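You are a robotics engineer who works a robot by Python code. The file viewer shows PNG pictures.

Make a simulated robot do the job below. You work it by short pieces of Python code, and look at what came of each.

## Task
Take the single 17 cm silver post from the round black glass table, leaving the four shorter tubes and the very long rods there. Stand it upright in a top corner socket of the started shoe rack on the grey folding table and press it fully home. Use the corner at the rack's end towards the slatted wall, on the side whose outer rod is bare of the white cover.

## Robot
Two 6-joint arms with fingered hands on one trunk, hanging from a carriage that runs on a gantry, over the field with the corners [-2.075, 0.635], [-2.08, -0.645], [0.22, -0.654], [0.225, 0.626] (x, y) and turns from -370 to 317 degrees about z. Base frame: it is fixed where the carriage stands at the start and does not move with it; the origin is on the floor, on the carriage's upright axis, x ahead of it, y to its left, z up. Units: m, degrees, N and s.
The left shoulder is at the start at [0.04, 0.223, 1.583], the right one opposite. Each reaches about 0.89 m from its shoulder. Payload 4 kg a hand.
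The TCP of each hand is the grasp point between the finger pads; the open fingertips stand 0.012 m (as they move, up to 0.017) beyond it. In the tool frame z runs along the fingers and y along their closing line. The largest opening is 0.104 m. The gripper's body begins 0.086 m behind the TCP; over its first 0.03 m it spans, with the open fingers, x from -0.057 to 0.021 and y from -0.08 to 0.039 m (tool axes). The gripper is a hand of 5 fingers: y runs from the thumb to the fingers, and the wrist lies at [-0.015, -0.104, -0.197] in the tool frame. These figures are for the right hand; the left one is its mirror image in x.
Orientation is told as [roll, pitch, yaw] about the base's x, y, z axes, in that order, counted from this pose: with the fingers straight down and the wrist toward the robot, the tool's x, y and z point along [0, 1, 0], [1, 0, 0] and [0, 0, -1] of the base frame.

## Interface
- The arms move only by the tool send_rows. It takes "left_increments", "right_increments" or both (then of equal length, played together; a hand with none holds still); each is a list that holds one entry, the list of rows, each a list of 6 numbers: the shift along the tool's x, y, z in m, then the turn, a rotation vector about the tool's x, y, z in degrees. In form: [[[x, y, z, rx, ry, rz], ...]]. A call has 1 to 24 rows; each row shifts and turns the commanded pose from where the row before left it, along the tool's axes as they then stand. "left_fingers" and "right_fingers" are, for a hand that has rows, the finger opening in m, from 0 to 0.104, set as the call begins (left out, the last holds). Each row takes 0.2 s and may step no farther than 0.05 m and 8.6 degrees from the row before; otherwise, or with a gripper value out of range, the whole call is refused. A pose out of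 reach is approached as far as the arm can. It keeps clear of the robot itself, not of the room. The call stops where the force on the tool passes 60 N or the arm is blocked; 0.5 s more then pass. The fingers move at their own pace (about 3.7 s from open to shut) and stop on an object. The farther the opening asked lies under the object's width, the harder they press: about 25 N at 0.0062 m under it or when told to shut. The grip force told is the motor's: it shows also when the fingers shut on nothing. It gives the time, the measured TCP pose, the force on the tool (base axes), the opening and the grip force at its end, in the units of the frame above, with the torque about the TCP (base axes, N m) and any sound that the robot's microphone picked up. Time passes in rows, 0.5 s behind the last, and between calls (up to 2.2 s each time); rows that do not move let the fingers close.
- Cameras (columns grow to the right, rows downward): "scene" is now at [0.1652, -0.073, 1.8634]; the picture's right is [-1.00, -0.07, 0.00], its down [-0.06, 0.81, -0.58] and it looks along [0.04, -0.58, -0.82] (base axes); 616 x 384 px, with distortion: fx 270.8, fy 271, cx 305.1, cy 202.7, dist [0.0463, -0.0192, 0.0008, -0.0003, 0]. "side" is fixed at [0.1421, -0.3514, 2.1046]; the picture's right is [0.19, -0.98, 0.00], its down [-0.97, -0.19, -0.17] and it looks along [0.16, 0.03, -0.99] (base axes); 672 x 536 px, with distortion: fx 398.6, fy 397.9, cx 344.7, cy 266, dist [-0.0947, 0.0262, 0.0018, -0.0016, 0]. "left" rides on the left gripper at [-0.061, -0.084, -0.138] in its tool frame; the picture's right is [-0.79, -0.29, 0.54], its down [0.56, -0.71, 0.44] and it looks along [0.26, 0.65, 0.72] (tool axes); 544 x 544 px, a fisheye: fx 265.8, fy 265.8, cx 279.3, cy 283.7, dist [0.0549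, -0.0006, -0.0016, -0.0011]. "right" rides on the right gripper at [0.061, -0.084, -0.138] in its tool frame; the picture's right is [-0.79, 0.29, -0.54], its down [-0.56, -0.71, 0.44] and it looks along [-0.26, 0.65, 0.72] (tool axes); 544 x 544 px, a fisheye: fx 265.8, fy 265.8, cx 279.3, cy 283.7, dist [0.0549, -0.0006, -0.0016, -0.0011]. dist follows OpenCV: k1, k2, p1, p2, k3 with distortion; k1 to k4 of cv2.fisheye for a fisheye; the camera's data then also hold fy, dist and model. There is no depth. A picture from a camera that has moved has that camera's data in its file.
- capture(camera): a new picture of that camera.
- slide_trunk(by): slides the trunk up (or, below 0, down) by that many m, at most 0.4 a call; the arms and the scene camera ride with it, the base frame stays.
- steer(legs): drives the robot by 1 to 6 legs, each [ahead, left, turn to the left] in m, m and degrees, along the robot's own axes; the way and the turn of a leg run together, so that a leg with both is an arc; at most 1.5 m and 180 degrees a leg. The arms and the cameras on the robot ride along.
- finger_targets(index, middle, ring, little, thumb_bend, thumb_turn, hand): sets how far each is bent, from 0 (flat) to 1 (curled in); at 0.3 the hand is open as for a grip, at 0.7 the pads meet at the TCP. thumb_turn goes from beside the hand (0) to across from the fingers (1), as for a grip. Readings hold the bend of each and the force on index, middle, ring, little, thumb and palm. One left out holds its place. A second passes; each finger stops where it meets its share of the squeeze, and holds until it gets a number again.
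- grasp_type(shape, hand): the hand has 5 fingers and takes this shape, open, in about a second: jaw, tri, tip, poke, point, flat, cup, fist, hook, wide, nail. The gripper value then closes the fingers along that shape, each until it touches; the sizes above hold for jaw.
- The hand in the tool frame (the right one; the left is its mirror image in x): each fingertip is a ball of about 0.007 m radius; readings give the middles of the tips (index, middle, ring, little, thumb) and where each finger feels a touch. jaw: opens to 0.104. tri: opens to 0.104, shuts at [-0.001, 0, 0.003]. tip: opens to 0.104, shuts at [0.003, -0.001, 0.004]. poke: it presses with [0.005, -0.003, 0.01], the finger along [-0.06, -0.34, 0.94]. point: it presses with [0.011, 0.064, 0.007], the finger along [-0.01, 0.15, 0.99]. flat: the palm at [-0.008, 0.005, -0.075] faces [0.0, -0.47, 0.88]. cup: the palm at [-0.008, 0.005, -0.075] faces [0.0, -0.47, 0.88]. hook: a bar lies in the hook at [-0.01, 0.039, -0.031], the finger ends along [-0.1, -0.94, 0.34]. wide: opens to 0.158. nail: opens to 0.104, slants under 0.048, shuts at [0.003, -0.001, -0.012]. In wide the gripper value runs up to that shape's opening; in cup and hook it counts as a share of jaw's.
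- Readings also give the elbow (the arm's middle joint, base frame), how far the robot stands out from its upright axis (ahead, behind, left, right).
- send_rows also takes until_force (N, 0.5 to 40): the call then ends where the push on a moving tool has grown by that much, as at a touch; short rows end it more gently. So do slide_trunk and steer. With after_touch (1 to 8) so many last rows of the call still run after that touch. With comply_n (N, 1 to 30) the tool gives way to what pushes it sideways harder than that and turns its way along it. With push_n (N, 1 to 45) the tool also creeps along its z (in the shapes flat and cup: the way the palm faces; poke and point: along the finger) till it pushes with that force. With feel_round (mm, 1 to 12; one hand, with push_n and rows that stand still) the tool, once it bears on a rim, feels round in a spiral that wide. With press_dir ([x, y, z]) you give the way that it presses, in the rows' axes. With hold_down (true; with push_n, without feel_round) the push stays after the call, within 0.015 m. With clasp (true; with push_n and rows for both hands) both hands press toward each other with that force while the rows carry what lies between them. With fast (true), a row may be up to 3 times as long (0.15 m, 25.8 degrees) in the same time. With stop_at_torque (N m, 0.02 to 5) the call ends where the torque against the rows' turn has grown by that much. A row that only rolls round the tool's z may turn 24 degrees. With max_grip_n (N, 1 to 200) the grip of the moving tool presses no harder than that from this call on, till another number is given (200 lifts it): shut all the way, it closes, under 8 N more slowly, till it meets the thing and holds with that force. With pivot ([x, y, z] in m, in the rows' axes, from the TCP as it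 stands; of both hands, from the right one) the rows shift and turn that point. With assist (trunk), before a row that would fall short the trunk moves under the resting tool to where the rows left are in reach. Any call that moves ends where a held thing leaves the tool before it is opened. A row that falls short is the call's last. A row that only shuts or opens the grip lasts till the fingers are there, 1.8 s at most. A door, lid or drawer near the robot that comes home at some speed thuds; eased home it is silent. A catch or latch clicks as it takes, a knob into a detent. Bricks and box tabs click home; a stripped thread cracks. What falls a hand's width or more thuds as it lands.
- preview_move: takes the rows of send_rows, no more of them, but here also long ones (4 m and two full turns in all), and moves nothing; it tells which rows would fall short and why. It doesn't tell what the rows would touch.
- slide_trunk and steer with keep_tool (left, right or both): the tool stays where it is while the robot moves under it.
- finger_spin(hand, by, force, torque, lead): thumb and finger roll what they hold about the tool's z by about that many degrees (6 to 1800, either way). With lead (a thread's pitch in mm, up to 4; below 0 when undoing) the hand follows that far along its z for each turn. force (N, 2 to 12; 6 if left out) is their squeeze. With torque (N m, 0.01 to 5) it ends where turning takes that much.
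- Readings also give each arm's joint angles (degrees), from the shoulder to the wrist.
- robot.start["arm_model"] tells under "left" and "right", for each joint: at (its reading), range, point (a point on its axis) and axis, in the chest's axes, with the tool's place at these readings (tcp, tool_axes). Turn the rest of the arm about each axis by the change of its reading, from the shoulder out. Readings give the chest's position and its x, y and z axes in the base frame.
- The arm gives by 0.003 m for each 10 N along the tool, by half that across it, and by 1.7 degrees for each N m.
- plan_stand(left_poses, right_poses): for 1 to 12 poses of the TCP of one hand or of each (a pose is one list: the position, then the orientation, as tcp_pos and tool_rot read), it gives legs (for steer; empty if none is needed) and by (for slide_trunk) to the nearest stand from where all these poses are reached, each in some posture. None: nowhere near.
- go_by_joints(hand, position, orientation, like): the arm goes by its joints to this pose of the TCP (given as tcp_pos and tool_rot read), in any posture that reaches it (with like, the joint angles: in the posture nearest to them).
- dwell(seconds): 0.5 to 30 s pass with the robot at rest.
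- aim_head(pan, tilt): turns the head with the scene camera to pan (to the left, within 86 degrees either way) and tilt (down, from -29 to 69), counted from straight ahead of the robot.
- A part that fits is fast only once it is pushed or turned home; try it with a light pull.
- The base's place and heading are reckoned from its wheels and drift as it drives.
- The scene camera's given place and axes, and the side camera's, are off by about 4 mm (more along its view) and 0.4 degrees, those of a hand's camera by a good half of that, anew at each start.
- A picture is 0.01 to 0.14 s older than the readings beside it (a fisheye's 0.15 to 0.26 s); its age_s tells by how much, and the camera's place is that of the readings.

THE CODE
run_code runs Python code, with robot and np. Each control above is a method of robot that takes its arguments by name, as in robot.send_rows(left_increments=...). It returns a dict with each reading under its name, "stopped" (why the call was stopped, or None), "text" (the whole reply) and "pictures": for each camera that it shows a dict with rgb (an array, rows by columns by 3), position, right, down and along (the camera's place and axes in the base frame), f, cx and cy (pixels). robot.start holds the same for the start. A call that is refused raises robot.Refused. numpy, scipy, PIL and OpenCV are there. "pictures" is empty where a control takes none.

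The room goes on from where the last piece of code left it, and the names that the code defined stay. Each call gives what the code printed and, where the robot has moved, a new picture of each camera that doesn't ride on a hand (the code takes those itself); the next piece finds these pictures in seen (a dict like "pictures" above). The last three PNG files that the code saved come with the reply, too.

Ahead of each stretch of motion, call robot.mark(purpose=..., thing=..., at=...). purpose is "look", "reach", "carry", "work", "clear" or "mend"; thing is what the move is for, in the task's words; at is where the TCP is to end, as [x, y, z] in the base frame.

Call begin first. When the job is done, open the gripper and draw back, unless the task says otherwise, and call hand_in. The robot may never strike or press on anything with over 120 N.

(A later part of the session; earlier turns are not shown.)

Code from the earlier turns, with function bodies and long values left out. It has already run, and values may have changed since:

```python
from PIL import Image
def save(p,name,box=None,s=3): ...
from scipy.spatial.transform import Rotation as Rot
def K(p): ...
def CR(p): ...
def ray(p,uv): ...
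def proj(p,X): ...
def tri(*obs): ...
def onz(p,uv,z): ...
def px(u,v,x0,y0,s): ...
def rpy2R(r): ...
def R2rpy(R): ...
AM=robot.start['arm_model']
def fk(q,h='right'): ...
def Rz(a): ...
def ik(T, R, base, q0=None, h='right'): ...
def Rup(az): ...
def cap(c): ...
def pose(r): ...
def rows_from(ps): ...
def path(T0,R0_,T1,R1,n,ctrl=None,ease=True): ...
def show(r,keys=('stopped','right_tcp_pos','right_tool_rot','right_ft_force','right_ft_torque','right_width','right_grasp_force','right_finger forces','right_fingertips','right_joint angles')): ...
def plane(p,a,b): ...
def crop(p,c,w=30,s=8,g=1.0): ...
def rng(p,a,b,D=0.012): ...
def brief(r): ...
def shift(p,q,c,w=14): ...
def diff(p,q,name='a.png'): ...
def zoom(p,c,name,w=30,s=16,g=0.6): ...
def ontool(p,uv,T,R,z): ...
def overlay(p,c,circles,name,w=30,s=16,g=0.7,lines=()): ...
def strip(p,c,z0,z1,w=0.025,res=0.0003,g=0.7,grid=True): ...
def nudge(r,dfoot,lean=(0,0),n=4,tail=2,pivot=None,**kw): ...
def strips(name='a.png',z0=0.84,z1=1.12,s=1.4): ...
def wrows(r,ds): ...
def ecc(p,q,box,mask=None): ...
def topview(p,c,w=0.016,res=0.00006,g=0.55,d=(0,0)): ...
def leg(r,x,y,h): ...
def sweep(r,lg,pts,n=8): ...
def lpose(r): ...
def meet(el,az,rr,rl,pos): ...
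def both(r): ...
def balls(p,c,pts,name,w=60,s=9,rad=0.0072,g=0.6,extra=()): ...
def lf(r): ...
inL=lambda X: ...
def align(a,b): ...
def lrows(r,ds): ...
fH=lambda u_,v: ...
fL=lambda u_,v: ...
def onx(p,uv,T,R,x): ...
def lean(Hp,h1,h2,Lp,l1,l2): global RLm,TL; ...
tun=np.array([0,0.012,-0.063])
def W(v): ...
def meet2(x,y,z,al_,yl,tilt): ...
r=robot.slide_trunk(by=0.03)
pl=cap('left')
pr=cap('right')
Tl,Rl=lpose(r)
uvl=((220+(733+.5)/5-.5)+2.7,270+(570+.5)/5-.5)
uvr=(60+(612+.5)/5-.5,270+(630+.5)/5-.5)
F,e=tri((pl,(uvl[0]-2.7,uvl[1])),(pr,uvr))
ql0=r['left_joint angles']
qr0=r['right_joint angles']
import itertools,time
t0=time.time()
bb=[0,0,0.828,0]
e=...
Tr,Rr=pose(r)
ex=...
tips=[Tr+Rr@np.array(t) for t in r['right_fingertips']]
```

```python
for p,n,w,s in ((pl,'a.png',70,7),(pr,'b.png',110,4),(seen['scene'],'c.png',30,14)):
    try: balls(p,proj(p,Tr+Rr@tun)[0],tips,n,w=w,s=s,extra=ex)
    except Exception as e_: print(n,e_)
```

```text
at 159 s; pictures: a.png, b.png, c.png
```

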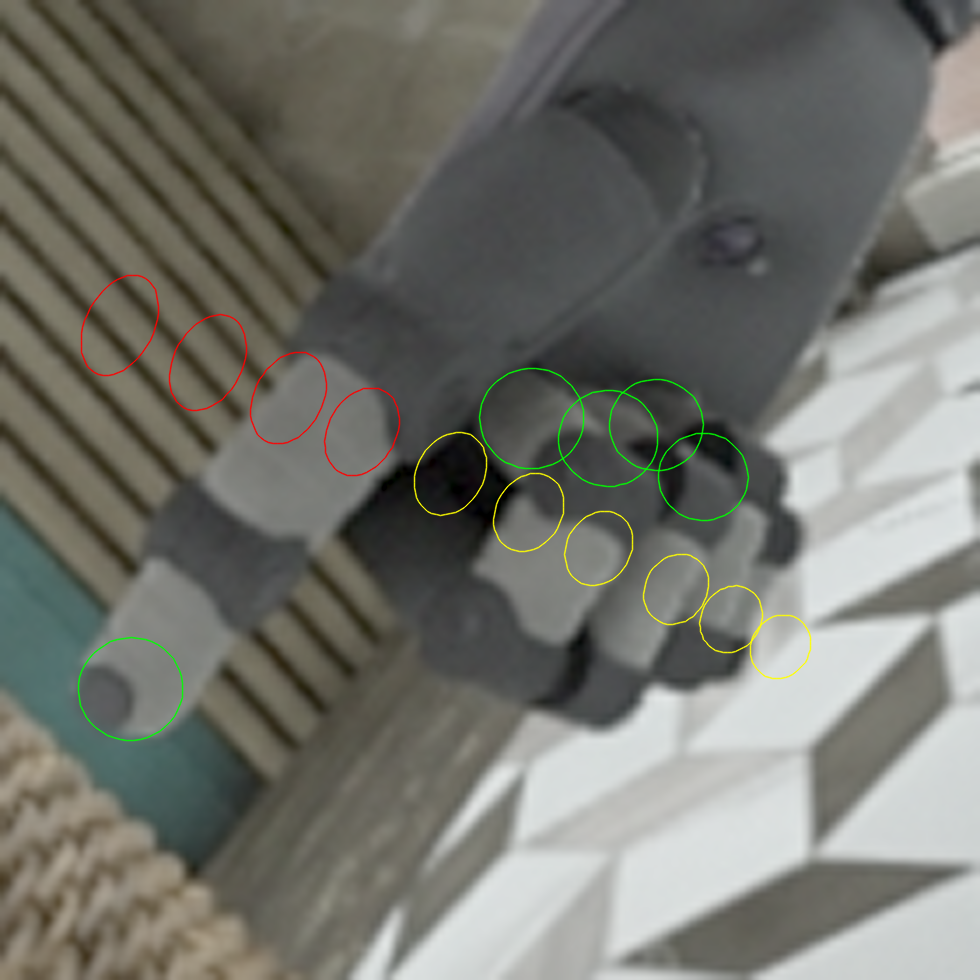

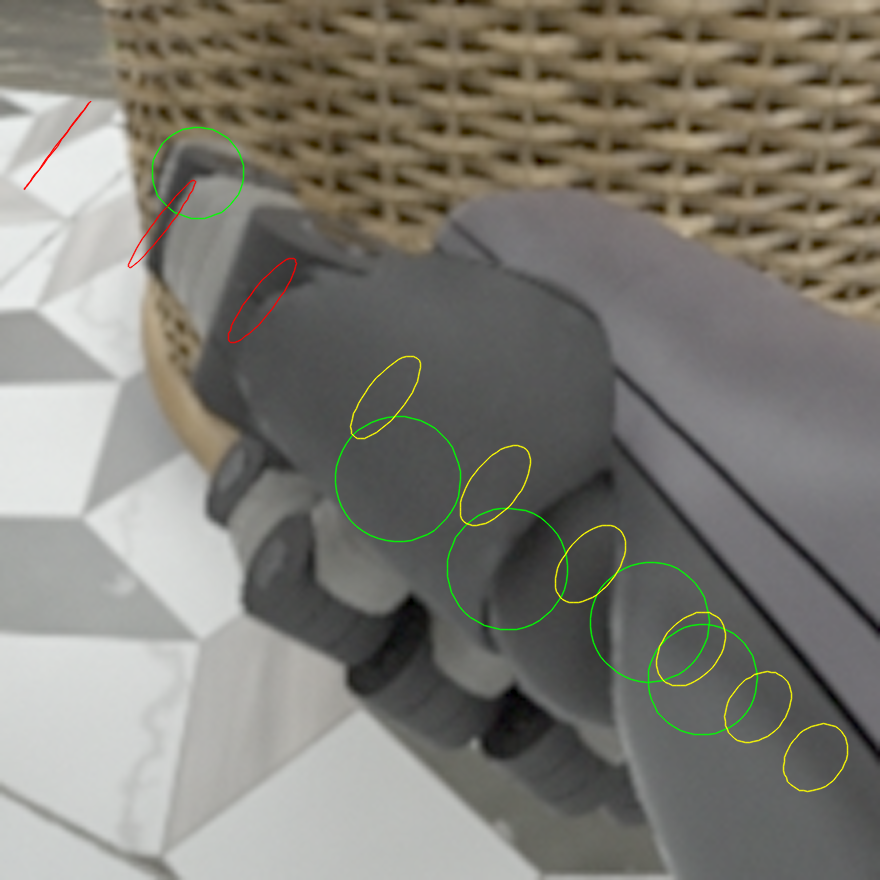

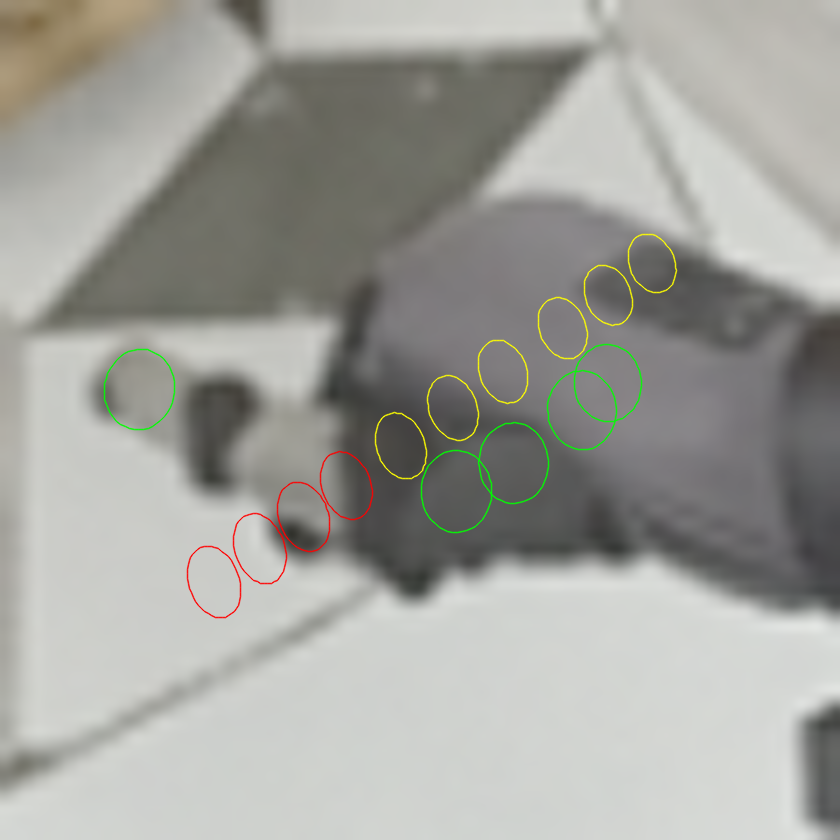

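```python
ps=seen['scene']
def org(p,w):
    c=proj(p,Tr+Rr@tun)[0];return int(round(c[0]))-w,int(round(c[1]))-w
oa,ob,oc=org(pl,70),org(pr,110),org(ps,30)
A_=lambda u,v:(pl,px(u,v,*oa,7));B_=lambda u,v:(pr,px(u,v,*ob,4));C_=lambda u,v:(ps,px(u,v,*oc,14))
for n,obs in (('tip',[A_(122,682),C_(135,388)]),('IP',[A_(228,552),C_(220,433)]),('prox mid',[A_(300,445),C_(295,465)]),('MCP',[A_(378,345),C_(380,490)]),
              ('idx PIP',[A_(470,622),B_(270,560)]),('idx DIP',[A_(545,490),B_(235,475)])):
    X,e=tri(*obs);print(n,(Rr.T@(X-Tr)).round(4),np.round(e,4))
print(Rr.T@(pl['position']-Tr),Rr.T@(ps['position']-Tr))
zoom(pl,proj(pl,Tr+Rr@tun)[0],'a.png',w=70,s=8,g=0.55)
```

```text
tip [ 0.0409  0.0537 -0.0438] [0.0002 0.0002]
IP [ 0.0381  0.0342 -0.0531] [0.0016 0.0016]
prox mid [ 0.0364  0.0194 -0.0621] [0.0015 0.0015]
MCP [ 0.0324  0.0052 -0.0717] [0.0009 0.0009]
idx PIP [ 0.0076  0.0096 -0.0364] [0.0073 0.0073]
idx DIP [ 0.0183 -0.0027 -0.0486] [0.0024 0.0024]
[ 0.2289 -0.1035  0.0869] [ 0.6871 -0.0905 -0.6236]
at 159 s; pictures: a.png
```

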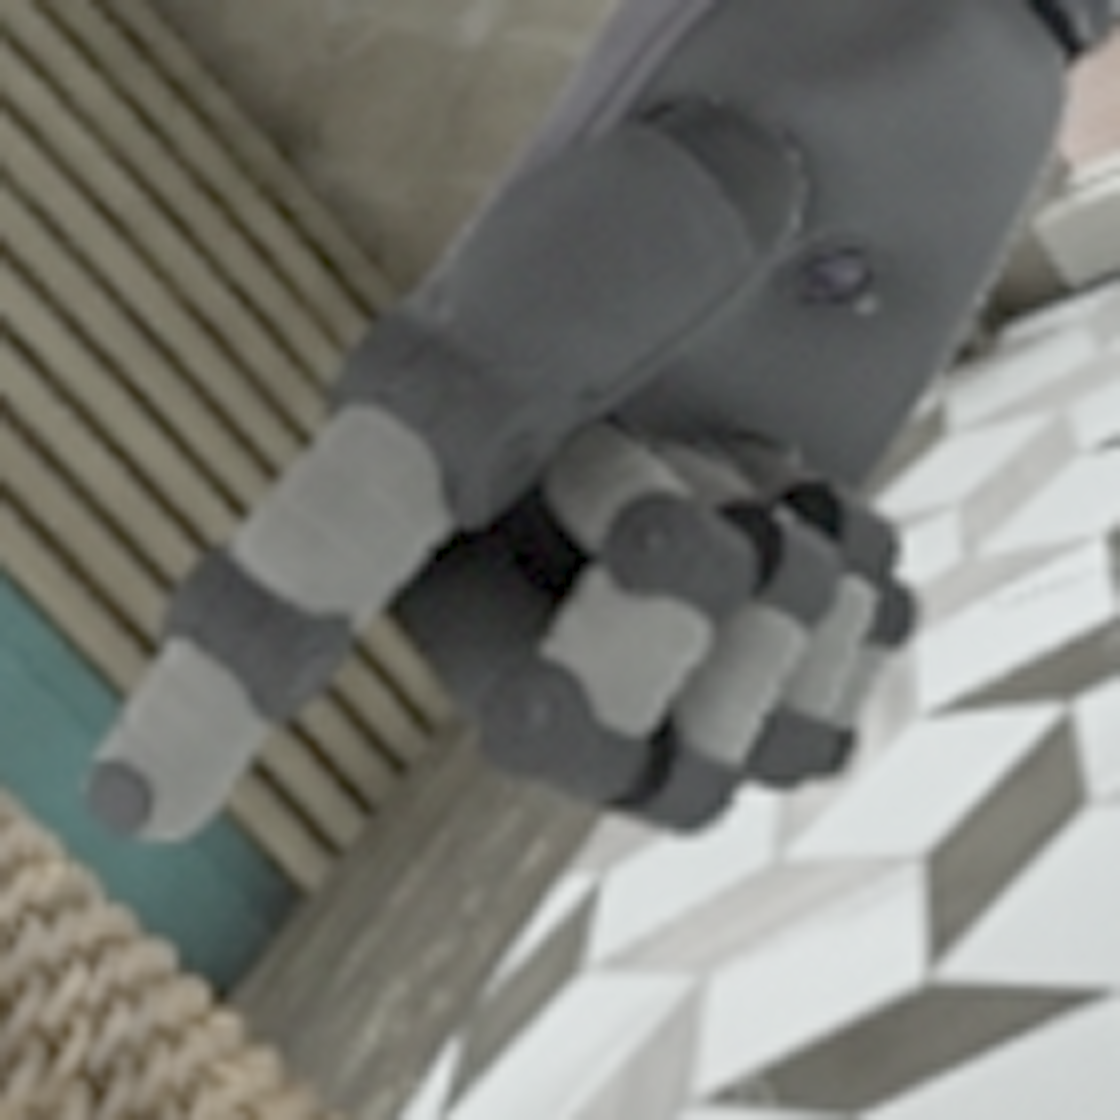

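```python
p0l=np.array([0.0036,0.0025,0.004]);Fl=np.array([-0.0105,-0.016,0.148]);dl=(Fl-p0l)/np.linalg.norm(Fl-p0l)
npalm=np.array([0,-0.47,0.88]);npalm/=np.linalg.norm(npalm)
Pa=np.array([0.036,0.012,-0.048]);Pb=np.array([-0.05,0.008,-0.065]);dr=(Pa-Pb)/np.linalg.norm(Pa-Pb)
def rot_to(a,b):
    v=np.cross(a,b);s=np.linalg.norm(v)
    return np.eye(3) if s<1e-9 else Rot.from_rotvec(v/s*np.arctan2(s,a@b)).as_matrix()
def meet3(foot,tilt,pitch,yl,al_,gap=0.004,up=0.029):
    Rl_=Rot.from_euler('xy',[-tilt,pitch],degrees=True).as_matrix()@rpy2R([0,0,yl]);u=-Rl_@dl
    Tl_=np.array(foot)-Rl_@Fl;pin=Tl_+Rl_@p0l
    Rr_=rot_to(np.array([0,0,1.]),u)@Rup(al_)@rot_to(dr,np.array([1.,0,0]))
    return Tl_,Rl_,pin-up*u-Rr_@(Pa+gap*npalm),Rr_,u
out=[]
for cz in (1.28,1.35,1.42):
  bb=[0,0,cz,0]
  for x in (0.42,0.48,0.54):
    for y in (0.02,0.045,0.07):
      for tilt in (8,14,20):
        for yl in (-75,-90):
          a,A,b,Bm,u=meet3([x,y,0.76],tilt,0,yl,110);qL,e,_=ik(a,A,bb,ql0,'left')
          if e>1e-3 or qL[1]<-9.5: continue
          for al in (90,105,120):
            a,A,b,Bm,u=meet3([x,y,0.76],tilt,0,yl,al);qR,e,P=ik(b,Bm,bb,qr0,'right')
            if e<1e-3 and qR[1]>-9.5: out.append((tilt,cz,x,y,yl,al,np.degrees(np.arcsin(u[:2])).round(),qL.round(),qR.round(),P[-1,2].round(3)))
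for o in sorted(out,key=lambda o:o[0])[:50]: print(*o)
```

```text
14 1.35 0.42 0.045 -75 120 [7. 8.] [  7.  -9.   0. 108.  40. -99. -61.] [ 15.  -9.   0.  50.  87. -77. -14.] 0.822
14 1.35 0.42 0.045 -90 120 [6. 7.] [  11.   -9.    0.  104.   45. -107.  -72.] [ 16.  -9.   0.  48.  90. -78. -18.] 0.818
14 1.35 0.48 0.045 -90 105 [6. 7.] [  21.   -7.    0.   90.   46. -103.  -74.] [ 21.  -9.   0.  40.  98. -65. -26.] 0.82
14 1.35 0.54 0.02 -75 90 [7. 8.] [ 27.  -9.   0.  78.  40. -90. -65.] [ 28.  -8.   0.  29. 110. -53. -36.] 0.825
20 1.28 0.48 0.02 -90 120 [ 6. 13.] [  22.   -6.    0.   98.   55. -106.  -65.] [ 16.  -9.   0.  66.  80. -78.   2.] 0.83
20 1.28 0.54 0.02 -75 120 [ 7. 14.] [ 28.  -5.   0.  88.  50. -96. -56.] [ 33.  -8.   0.  41.  82. -75.  -5.] 0.833
20 1.28 0.54 0.02 -90 120 [ 6. 13.] [  32.   -5.    0.   82.   55. -102.  -69.] [ 33.  -7.   0.  40.  85. -76.  -8.] 0.83
20 1.35 0.42 0.02 -75 120 [ 7. 14.] [  6.  -7.   0. 106.  49. -95. -61.] [ 12.  -9.   0.  60.  80. -77.  -8.] 0.833
20 1.35 0.42 0.02 -90 120 [ 6. 13.] [  10.   -6.    0.  102.   53. -103.  -72.] [ 12.  -8.   0.  58.  83. -77. -11.] 0.83
20 1.35 0.48 0.02 -75 120 [ 7. 14.] [ 16.  -5.   0.  93.  50. -92. -62.] [ 32.  -7.   0.  26.  87. -74. -21.] 0.833
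20 1.35 0.48 0.02 -90 105 [ 6. 13.] [ 20.  -5.   0.  88.  53. -99. -75.] [ 16.  -9.   0.  53.  88. -63. -17.] 0.831
20 1.35 0.54 0.02 -90 90 [ 6. 13.] [ 32.  -4.   0.  70.  54. -95. -79.] [ 24.  -9.   0.  38. 102. -49. -32.] 0.83
20 1.42 0.42 0.02 -75 90 [ 7. 14.] [  6.  -6.   0.  94.  50. -87. -70.] [  9.  -9.   0.  45. 104. -51. -41.] 0.834
20 1.42 0.42 0.02 -75 105 [ 7. 14.] [  6.  -6.   0.  94.  50. -87. -70.] [ 20.  -7.   0.  28.  98. -63. -38.] 0.835
20 1.42 0.42 0.02 -90 90 [ 6. 13.] [ 10.  -5.   0.  89.  52. -95. -82.] [ 11.  -9.   0.  40. 109. -54. -46.] 0.83
at 159 s; pictures: none, as the robot has not moved
```

```python
bb=[0,0,1.35,0]
a,A,b,Bm,u=meet3([0.46,0.037,0.76],16,0,-78,113)
print(ik(a,A,bb,ql0,'left')[:2],ik(b,Bm,bb,qr0,'right')[:2],u,Bm.T@(np.array([0.46,0.037,0.76])-b),Bm.T@(a-b))
palmL=np.array([0.008,0.005,-0.075]);lng=np.array([0,0.88,0.47]);lng/=np.linalg.norm(lng)
def Rflat(az):
    f=np.array([np.cos(np.radians(az)),np.sin(np.radians(az)),0]);dn=np.array([0,0,-1.])
    return np.array([np.cross(f,dn),f,dn]).T@np.array([np.cross(lng,npalm),lng,npalm])
def Rhook(al): return Rup(al)@rot_to(dr,np.array([1.,0,0]))
Fr=Pa-0.118*dr
for cz in (1.35,1.42,1.5):
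  bb=[0,0,cz,0]
  for x in (0.45,0.52,0.58):
    for y in (-0.02,0.01,0.03):
      s=''
      for al in (90,110):
        R_=Rhook(al);q,e,_=ik(np.array([x,y,0.92])-R_@Fr,R_,bb,qr0,'right')
        if e<1e-3 and q[1]>-10: s+=f' R{al}{q.round().astype(int)}'
      s2=''
      for az in (-55,-75):
        R_=Rflat(az);q,e,_=ik(np.array([x,y,1.09])-R_@palmL,R_,bb,ql0,'left')
        if e<1e-3 and q[1]>-10: s2+=f' L{az}{q.round().astype(int)}'
      if s and s2: print(cz,x,y,s,s2)
```

```text
(array([ 13.8143,  -7.1132,   0.    ,  98.0993,  45.1417, -97.0549,
       -63.7254]), np.float64(9.702363335279368e-11)) (array([ 18.768 ,  -8.9936,   0.    ,  46.3577,  89.064 , -70.0284,
       -16.7475]), np.float64(6.279773629285084e-09)) [0.1209 0.1722 0.9776] [-0.0785  0.0048 -0.0671] [ 0.0671  0.0083 -0.0346]
1.42 0.58 0.03  R90[ 22  -9   0  53 107 -53 -23]  L-75[ 28 -10   0  79  52 -83 -67]
at 159 s; pictures: none, as the robot has not moved
```

```python
pp=palmL+0.015*lng
for cz in (1.28,1.35,1.42,1.5,1.58):
  bb=[0,0,cz,0]
  for x in (0.45,0.52,0.58,0.64):
    for y in (0.0,0.02):
      s=''
      for al in (90,105,120):
        R_=Rhook(al);q,e,_=ik(np.array([x,y,0.92])-R_@Fr,R_,bb,qr0,'right')
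        if e<1e-3 and q[1]>-10.5: s+=f' R{al}{q.round().astype(int)}'
      s2=''
      for az in (-60,-80):
        R_=Rflat(az);q,e,_=ik(np.array([x,y,1.09])-R_@pp,R_,bb,ql0,'left')
        if e<1e-3 and q[1]>-10.5: s2+=f' L{az}{q.round().astype(int)}'
      if s and s2: print(cz,x,y,s,s2)
```

```text
1.28 0.58 0.02  R120[ 29  -7   0  70  93 -79  12]  L-80[ 36 -10   0  93  54 -98 -51]
1.28 0.64 0.0  R105[ 32  -6   0  65  93 -64   8] R120[ 46  -4   0  41  99 -81   0]  L-80[ 46 -10   0  73  54 -91 -58]
1.28 0.64 0.02  R105[ 33  -8   0  64  92 -63   7] R120[ 47  -5   0  39  98 -79  -2]  L-80[ 46  -8   0  74  56 -92 -58]
1.35 0.58 0.02  R105[ 23  -8   0  67  94 -65  -1] R120[ 34  -6   0  49  97 -80  -4]  L-80[ 32  -9   0  86  54 -93 -60]
1.35 0.64 0.0  R90[ 28  -7   0  58 100 -50  -9] R105[ 40  -4   0  37 104 -68 -13]  L-80[ 44 -10   0  65  55 -86 -67]
1.35 0.64 0.02  R90[ 29  -9   0  57  99 -49 -10] R105[ 42  -6   0  34 104 -67 -15]  L-80[ 44  -7   0  66  57 -87 -67]
1.42 0.52 0.02  R105[ 16  -7   0  64  99 -67 -12] R120[ 27  -5   0  47  98 -82 -13]  L-80[ 19 -10   0  93  53 -91 -66]
1.42 0.58 0.02  R90[ 22  -9   0  54 107 -53 -22] R105[ 34  -6   0  33 106 -69 -24]  L-80[ 30  -8   0  77  55 -87 -70]
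1.5 0.52 0.02  R90[ 29  -6   0  21 123 -66 -49]  L-80[ 19  -8   0  79  56 -83 -78]
at 159 s; pictures: none, as the robot has not moved
```

```python
sd=seen['side']
for uv in ((466,372),(449,455),(433,530)):
    o,d=ray(sd,uv);print(o+d*(0.74-o[2])/d[2])
L=leg(r,-0.285,-0.345,-90.3);print(L)
robot.mark(purpose='mend',thing='17 cm silver post',at=[-0.20,-0.655,0.182])
r=robot.steer(legs=[L]);both(r);print(r['stands out'])
```

```text
[ 0.0922 -0.7781  0.74  ]
[-0.1842 -0.7654  0.74  ]
[-0.4272 -0.7549  0.74  ]
[-0.01953695554882542, 0.01802613338105009, -105.0]
None ['robot x, y, heading: [-0.2843, -0.3423, -91.1]', 'chest position: [-0.2847, -0.3427, 0.8573]']
left tcp_pos [-0.2074, -0.6503, 0.1811]
left tool_rot [0.4, -4.3, -151.7]
left ft_force [0.5, 0.9, 0.5]
left width 0.0049
left grasp_force 3.9
left finger forces [0.5, 3.3, 0.0, 0.0, 3.4, 0.0]
left fingertips [[-0.0057, 0.0107, 0.0033], [0.0098, 0.0129, 0.0058], [0.0265, -0.0051, -0.0649], [0.0437, -0.007, -0.0713], [-0.0014, -0.008, 0.0031]]
left touch [[-0.001, 0.0071, 0.0042], [0.0064, 0.0079, 0.0044], None, None, [0.0002, -0.0031, 0.0042]]
left joint angles [-15.0, -11.3, 0.0, 89.2, 30.6, -58.6, -78.2]
right tcp_pos [-0.3774, -0.6525, 0.2121]
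right tool_rot [45.3, -0.3, -91.0]
right ft_force [0.3, 0.2, -0.3]
right width 0.0
right grasp_force 24.9
right finger forces [0.1, 0.0, 0.0, 0.0, 0.0, 0.0]
right fingertips [[0.0074, -0.0015, -0.0654], [-0.0099, -0.0041, -0.0671], [-0.0267, -0.0054, -0.0757], [-0.0429, -0.0038, -0.0728], [0.0395, 0.0535, -0.043]]
right joint angles [-21.0, -2.3, 0.0, 90.9, 58.6, -40.7, -22.4]
[0.376, 0.117, 0.288, 0.299]
at 164 s; pictures: scene, side
```

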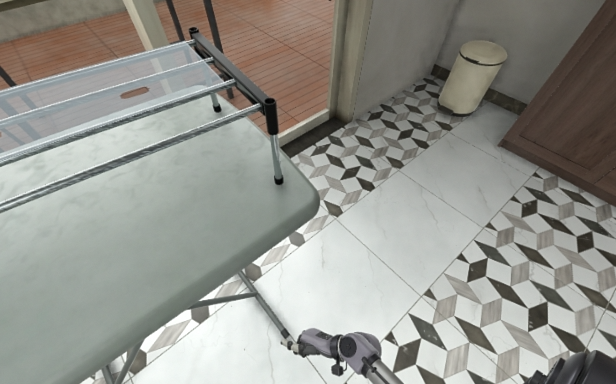

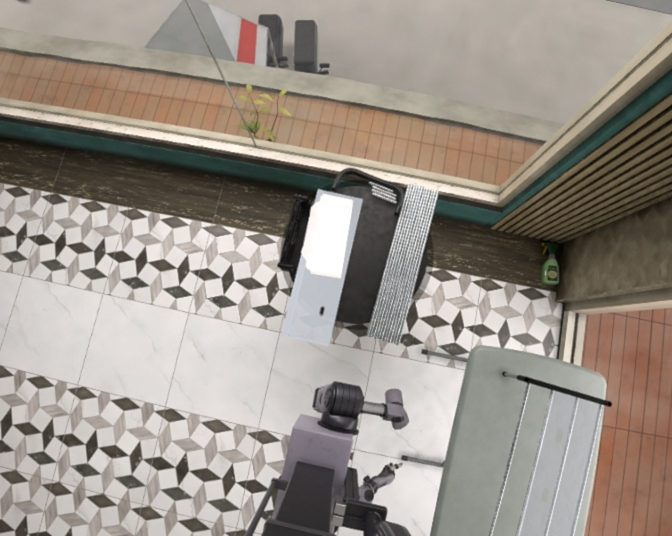

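```python
s_low=seen['scene']
robot.mark(purpose='mend',thing='17 cm silver post',at=[-0.207,-0.65,0.674])
r=robot.slide_trunk(by=0.4);print(r['stopped'],r['left_finger forces'])
r=robot.slide_trunk(by=0.093);both(r)
pl=cap('left');pr=cap('right');save(pl,'left.png',s=2);save(pr,'right.png',s=2)
```

```text
None [0.4, 3.3, 0.0, 0.0, 3.4, 0.1]
None ['robot x, y, heading: [-0.2842, -0.3423, -91.1]', 'chest position: [-0.2834, -0.3422, 1.35]']
left tcp_pos [-0.2052, -0.6501, 0.6747]
left tool_rot [0.2, -4.3, -151.8]
left ft_force [-0.5, 0.1, -0.6]
left width 0.005
left grasp_force 3.4
left finger forces [0.5, 3.3, 0.1, 0.0, 3.4, 0.0]
left fingertips [[-0.0057, 0.0107, 0.0033], [0.0098, 0.0129, 0.0058], [0.0265, -0.0051, -0.0649], [0.0437, -0.007, -0.0713], [-0.0014, -0.008, 0.0031]]
left touch [[-0.0021, 0.0072, 0.004], [0.0075, 0.0077, 0.0029], None, None, [0.0007, -0.0031, 0.0035]]
left joint angles [-15.0, -11.3, 0.0, 89.2, 30.6, -58.6, -78.2]
right tcp_pos [-0.3788, -0.6499, 0.7034]
right tool_rot [45.3, -0.3, -91.0]
right ft_force [0.5, -0.2, -0.3]
right width 0.0
right grasp_force 25.0
right finger forces [0.0, 0.0, 0.0, 0.0, 0.0, 0.0]
right fingertips [[0.0074, -0.0015, -0.0654], [-0.0099, -0.0041, -0.0671], [-0.0267, -0.0054, -0.0757], [-0.0429, -0.0038, -0.0728], [0.0395, 0.0535, -0.043]]
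right joint angles [-21.0, -2.3, 0.0, 90.7, 58.7, -40.7, -22.5]
at 171 s; pictures: scene, side, left.png, right.png
```

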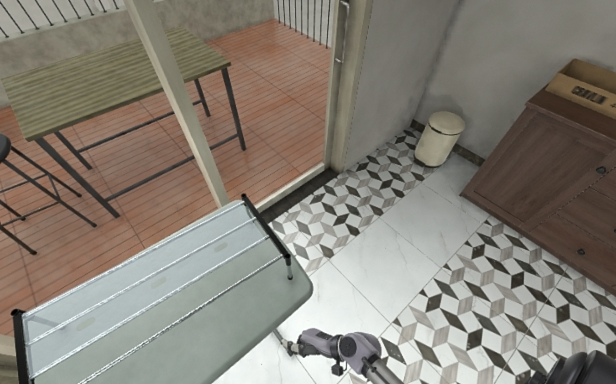

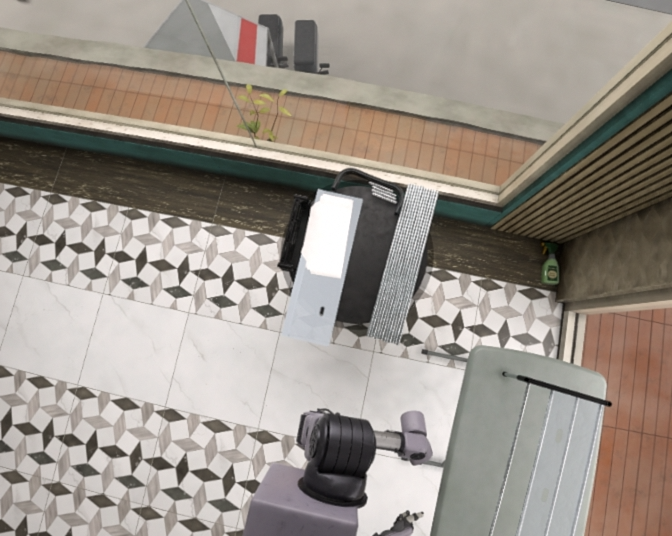

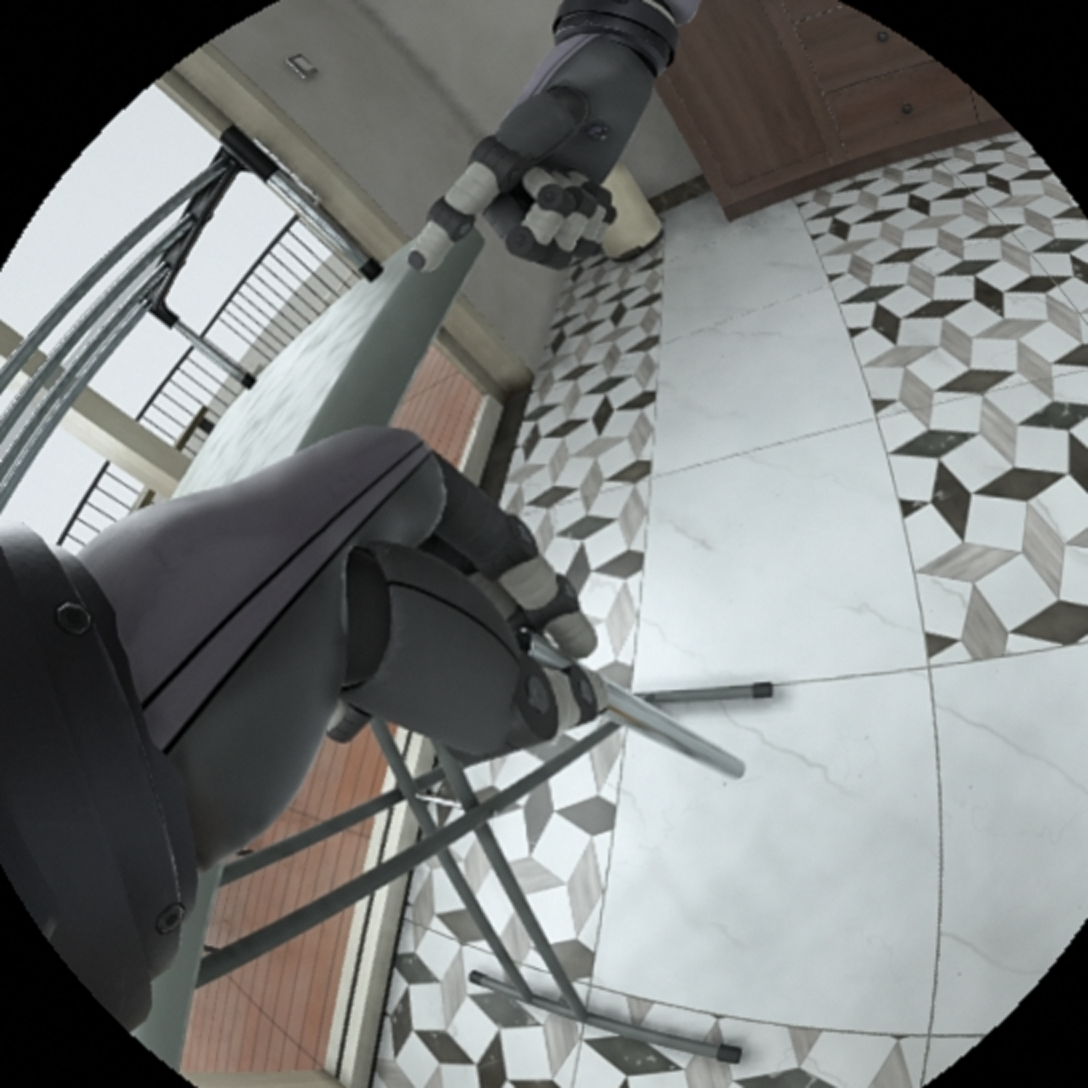

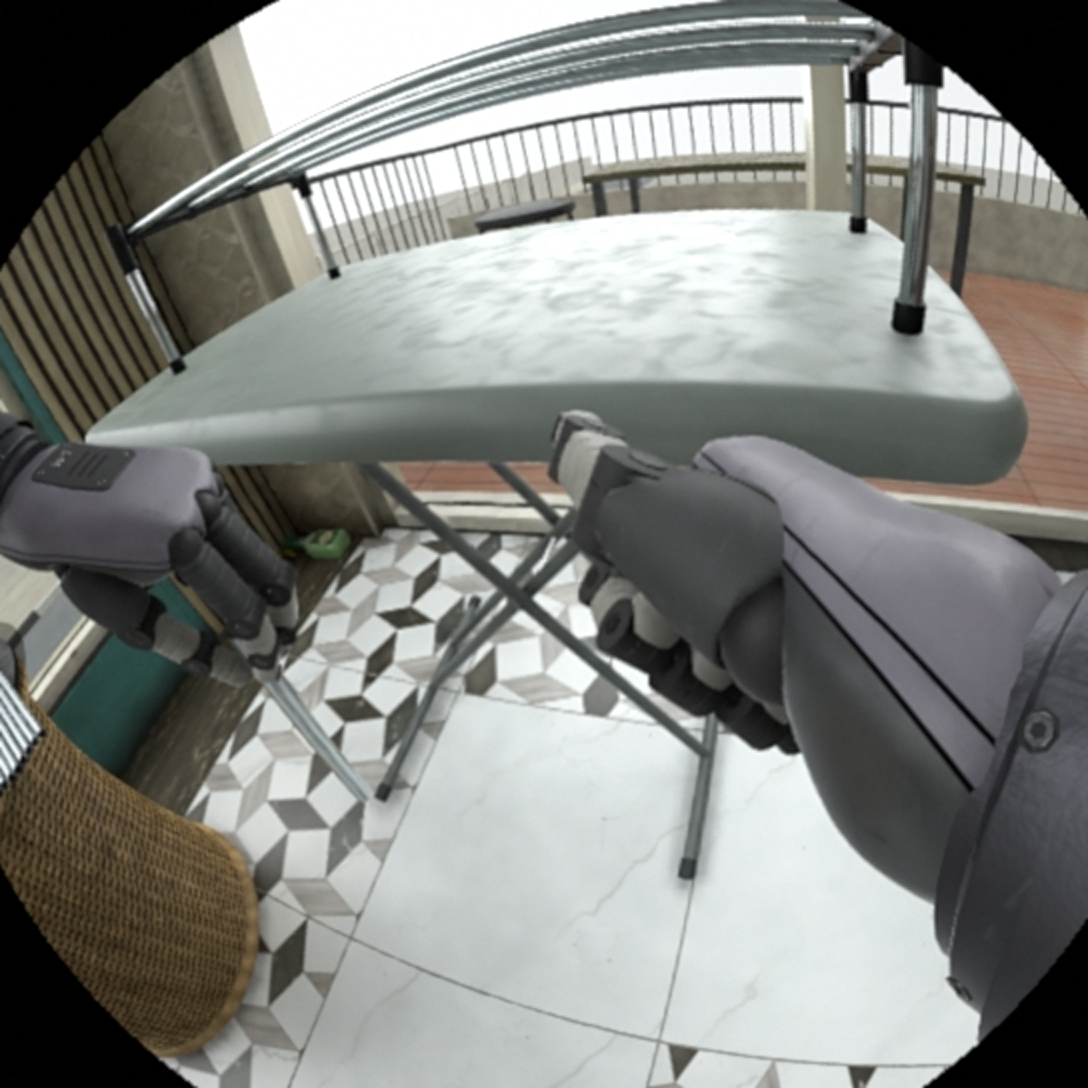

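```python
sc=seen['scene']
def tile(items,name,w=14,s=16,g=0.7):
    ims=[];os_=[]
    for p,c in items:
        pad=dict(rgb=np.pad(p['rgb'],((w,w),(w,w),(0,0))))
        im,o=crop(pad,(c[0]+w,c[1]+w),w,s,g);ims.append(im);os_.append((o[0]-w,o[1]-w))
    Image.fromarray(np.hstack(ims)).save(name)
    def get(u,v):
        i=int(u//(2*w*s));return items[i][0],px(u-i*2*w*s,v,*os_[i],s)
    return get
g1=tile([(pr,(454,160)),(pl,(186,135)),(s_low,(279,180))],'a.png')
g2=tile([(pr,(182,394)),(pl,(367,384)),(pl,(266,322))],'b.png')
g3=tile([(s_low,(271,104)),(sc,(287,257)),(sc,(17,314))],'c.png')
for uv in ((260,341),(235,363),(215,381)):
    o,d=ray(sc,uv);print(o+d*(0.73-o[2])/d[2])
for uv in ((200,299),(130,350),(260,253)):
    o,d=ray(s_low,uv);print(o+d*(0.73-o[2])/d[2])
```

```text
[-0.331  -0.7565  0.73  ]
[-0.2456 -0.758   0.73  ]
[-0.1821 -0.7583  0.73  ]
[-0.3002 -0.7523  0.73  ]
[-0.2006 -0.7537  0.73  ]
[-0.4087 -0.7542  0.73  ]
at 171 s; pictures: a.png, b.png, c.png
```

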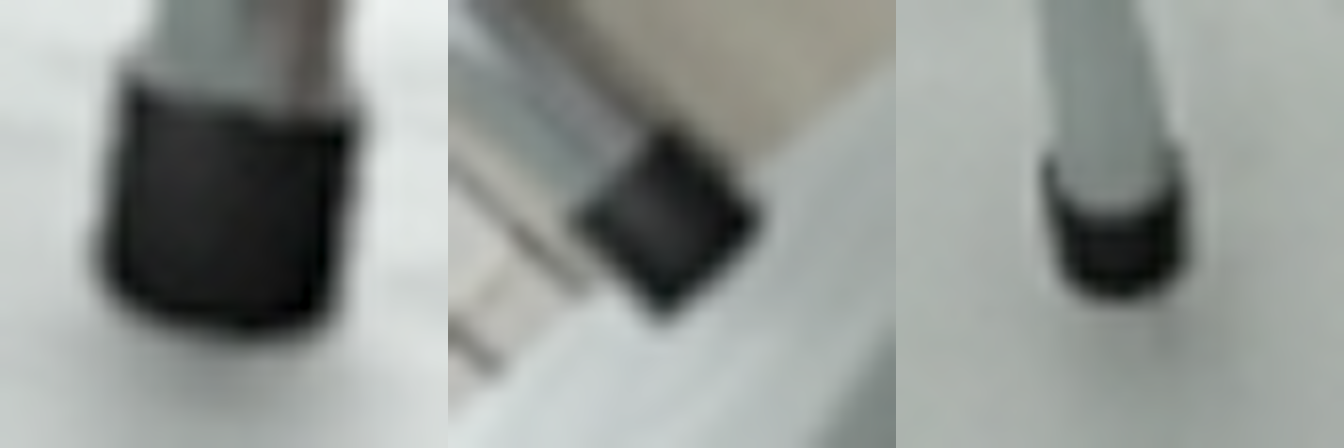

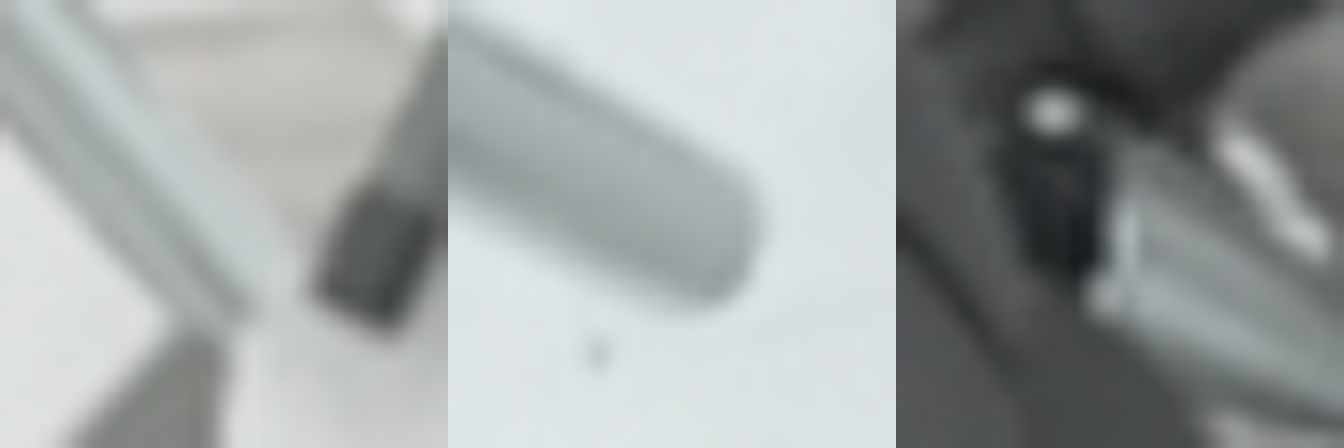

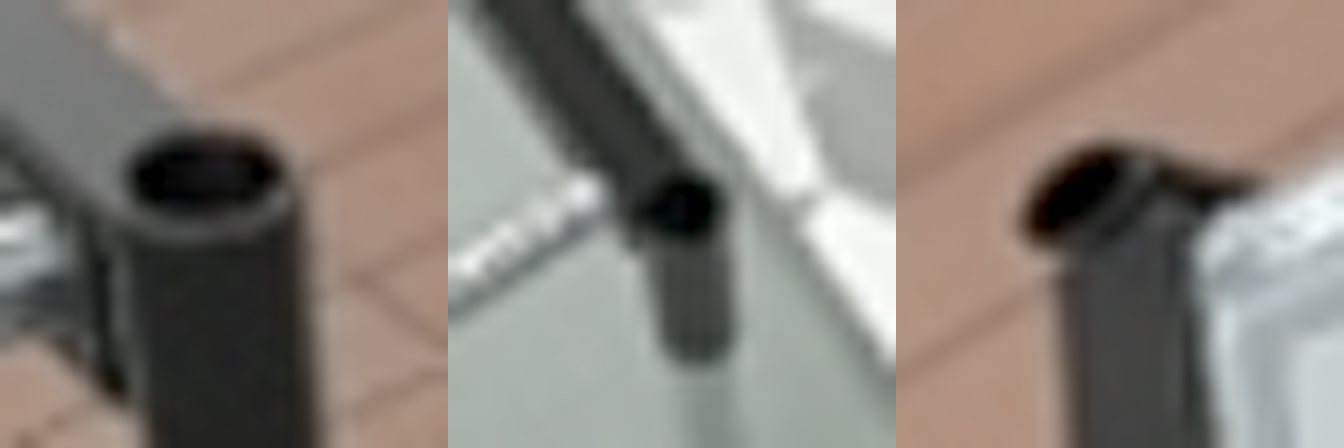

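```python
def lb(o): return o[0],(o[1][0]+2.7,o[1][1])
print('rack foot',tri(g1(218,300),lb(g1(712,268)),g1(1124,262)))
print('far socket',tri(g3(208,183),g3(684,210)))
Tl,Rl=lpose(r);Tr,Rr=pose(r)
F,e=tri(g2(240,285),lb(g2(700,240)));print('post foot',F,e,Rl.T@(F-Tl))
Fl=Rl.T@(F-Tl);Fl=p0l+(Fl-p0l)/np.linalg.norm(Fl-p0l)*0.147;dl=(Fl-p0l)/0.147
def chest(r):
    a=np.array(r['chest axes'][0]);return np.array(r['chest position']),np.degrees(np.arctan2(a[1],a[0]))
cp,hd=chest(r);B=Rz(hd);bb=[*cp,hd];print(bb)
ql0=r['left_joint angles'];qr0=r['right_joint angles']
for pit in (0,-3):
    a,A,b,Bm,u=meet3([0.45,0.037,0.76],17,pit,-78,113)
    print(u,ik(W(a),B@A,bb,ql0,'left')[0].round(),ik(W(b),B@Bm,bb,qr0,'right')[0].round(),'thumb',W(b+Bm@[0.05,0.054,-0.043]),'wrist',W(b+Bm@[-0.015,-0.104,-0.197]),'little',W(b+Bm@[-0.061,0.06,-0.03]))
```

```text
rack foot (array([-0.5182, -0.8398,  0.7489]), [np.float64(0.0011208887123571611), np.float64(0.001951260004369888), np.float64(0.0017853861572038492)])
far socket (array([-0.5162, -0.8399,  0.9199]), [np.float64(0.0009752272901488831), np.float64(0.0009752272901489827)])
post foot [-0.2031 -0.6388  0.5207] [np.float64(0.0005096416240634938), np.float64(0.0005096416240637962)] [-0.0095 -0.0187  0.153 ]
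[np.float64(-0.2834), np.float64(-0.3422), np.float64(1.35), np.float64(-91.11734953239431)]
[0.1142 0.1744 0.978 ] [ 12.  -7.   0. 100.  47. -97. -63.] [ 16.  -9.   0.  51.  88. -70. -15.] thumb [-0.218  -0.8488  0.8837] wrist [-0.417  -0.7478  0.8279] little [-0.2009 -0.8334  0.7742]
[0.0629 0.1744 0.9827] [  9.  -7.   0. 104.  46. -96. -65.] [ 15.  -9.   0.  51.  89. -71. -19.] thumb [-0.2177 -0.8422  0.8864] wrist [-0.4171 -0.745   0.8256] little [-0.2007 -0.8324  0.7762]
at 171 s; pictures: none, as the robot has not moved
```

```python
o,d=ray(*g3(1085,195));print('back socket',o+d*(0.92-o[2])/d[2])
L=leg(r,0.083,-0.335,-90.0);print(L)
robot.mark(purpose='mend',thing='17 cm silver post',at=[0.168,-0.641,0.674])
r=robot.steer(legs=[L]);both(r)
pl=cap('left');pr=cap('right');save(pl,'left.png',s=2);save(pr,'right.png',s=2)
```

```text
back socket [ 0.0801 -1.1686  0.92  ]
[-0.010824642732143945, 0.36711864619666007, 1.0999999999999943]
None ['robot x, y, heading: [0.0889, -0.3294, -90.0]', 'chest position: [0.0889, -0.3352, 1.3506]']
left tcp_pos [0.1736, -0.6419, 0.6765]
left tool_rot [0.4, -4.2, -150.7]
left ft_force [0.2, -0.4, 0.4]
left width 0.005
left grasp_force 3.5
left finger forces [0.5, 3.1, 0.1, 0.0, 3.3, 0.1]
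left fingertips [[-0.0057, 0.0107, 0.0033], [0.0098, 0.0129, 0.0058], [0.0265, -0.0051, -0.0649], [0.0437, -0.007, -0.0713], [-0.0014, -0.008, 0.0031]]
left touch [[-0.001, 0.0073, 0.0037], [0.0066, 0.0082, 0.0034], None, None, [0.0007, -0.0035, 0.0045]]
left joint angles [-15.0, -11.4, 0.0, 89.3, 30.6, -58.6, -78.2]
right tcp_pos [0.0007, -0.6453, 0.7045]
right tool_rot [45.3, -0.2, -90.1]
right ft_force [0.0, -0.5, -0.3]
right width 0.0
right grasp_force 25.3
right finger forces [0.0, 0.1, 0.0, 0.1, 0.0, 0.0]
right fingertips [[0.0074, -0.0015, -0.0654], [-0.0099, -0.0041, -0.0671], [-0.0267, -0.0054, -0.0757], [-0.0429, -0.0038, -0.0728], [0.0395, 0.0535, -0.043]]
right joint angles [-21.0, -2.3, 0.0, 90.9, 58.6, -40.7, -22.4]
at 174 s; pictures: scene, side, left.png, right.png
```

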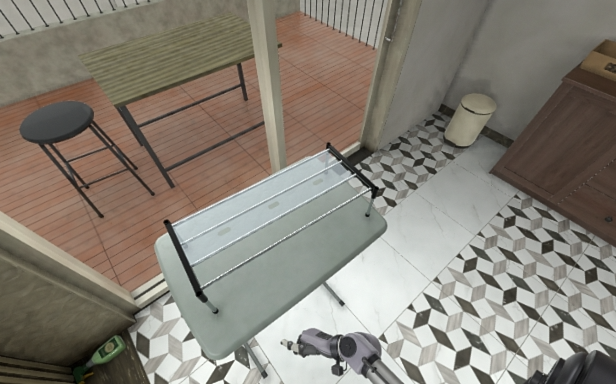

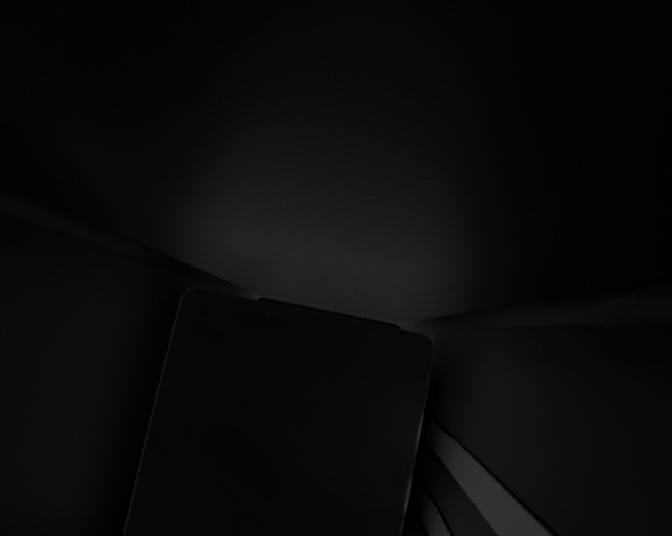

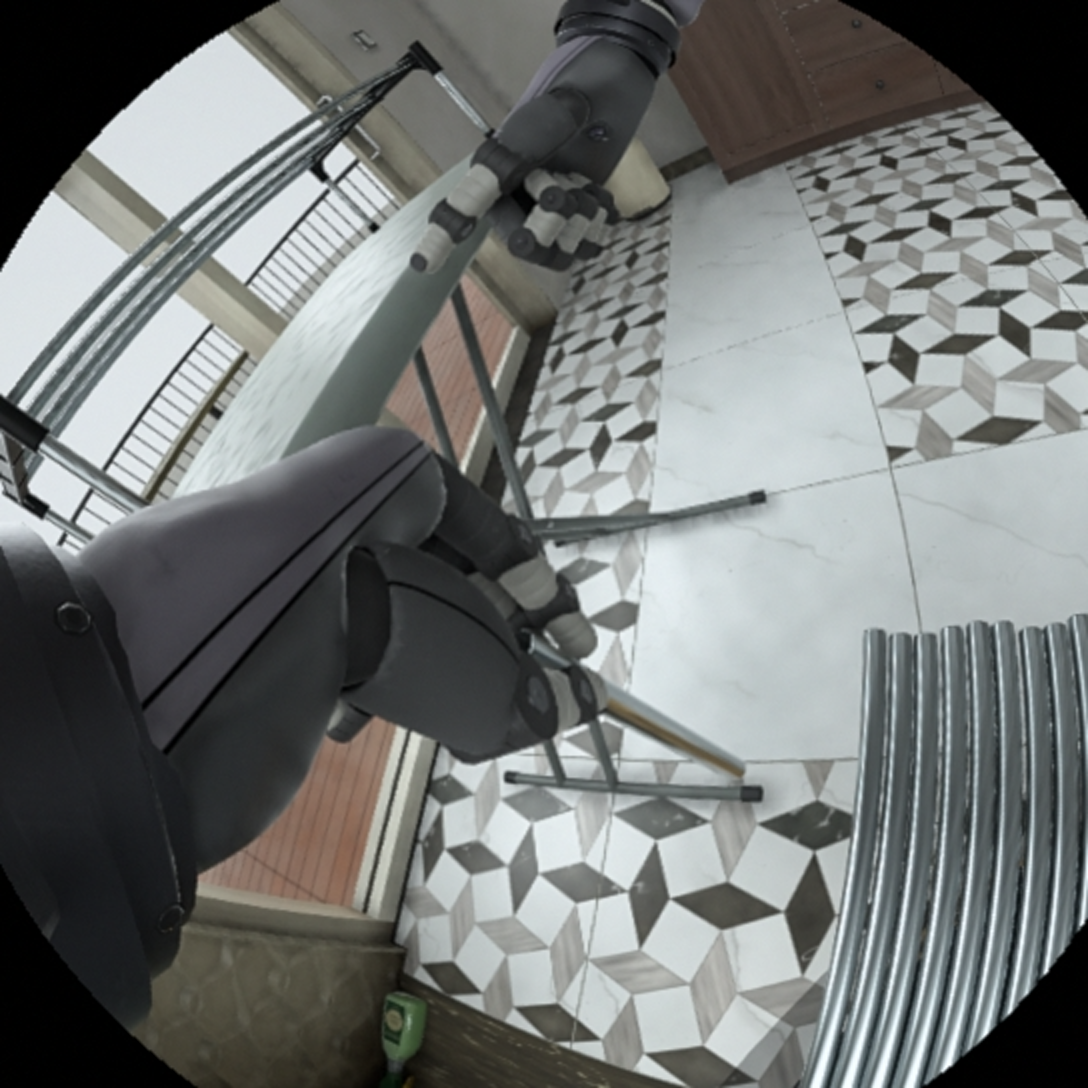

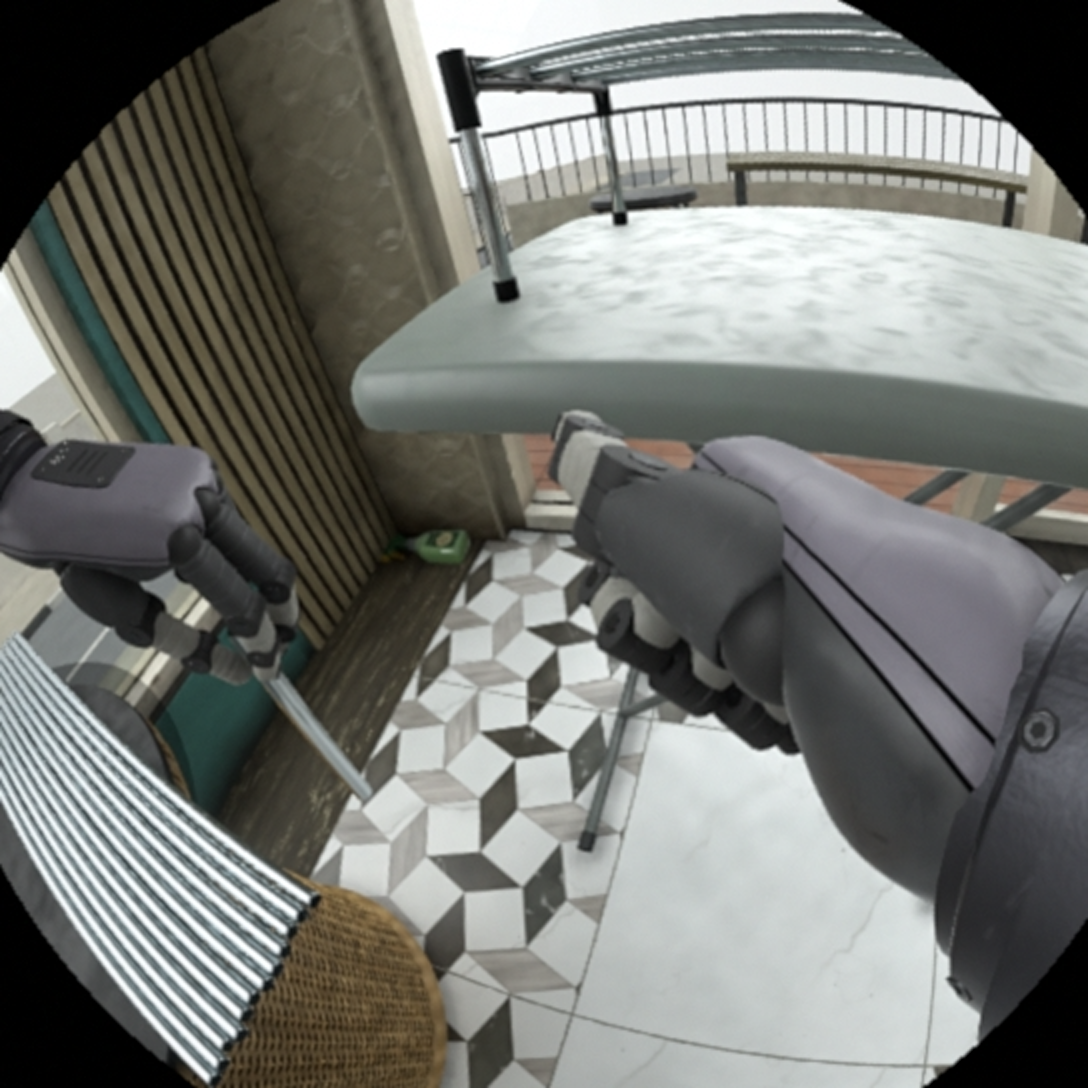

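```python
sc=seen['scene'];S0=dict(pl=pl,pr=pr,sc=sc,r=r)
g1=tile([(pr,(226,30)),(pr,(234,62)),(pr,(254,146))],'a.png')
g2=tile([(sc,(202,298)),(sc,(214,310)),(pl,(18,216))],'b.png')
for uv in ((228,354),(245,343),(265,328)):
    o,d=ray(sc,uv);print(o+d*(0.73-o[2])/d[2])
print(chest(r),sc['position'])
```

```text
[ 0.1388 -0.7831  0.73  ]
[ 0.0863 -0.7751  0.73  ]
[ 0.018  -0.7701  0.73  ]
(array([ 0.0889, -0.3352,  1.3506]), np.float64(-90.11459140623779)) [ 0.0413 -0.5521  1.6317]
at 174 s; pictures: a.png, b.png
```

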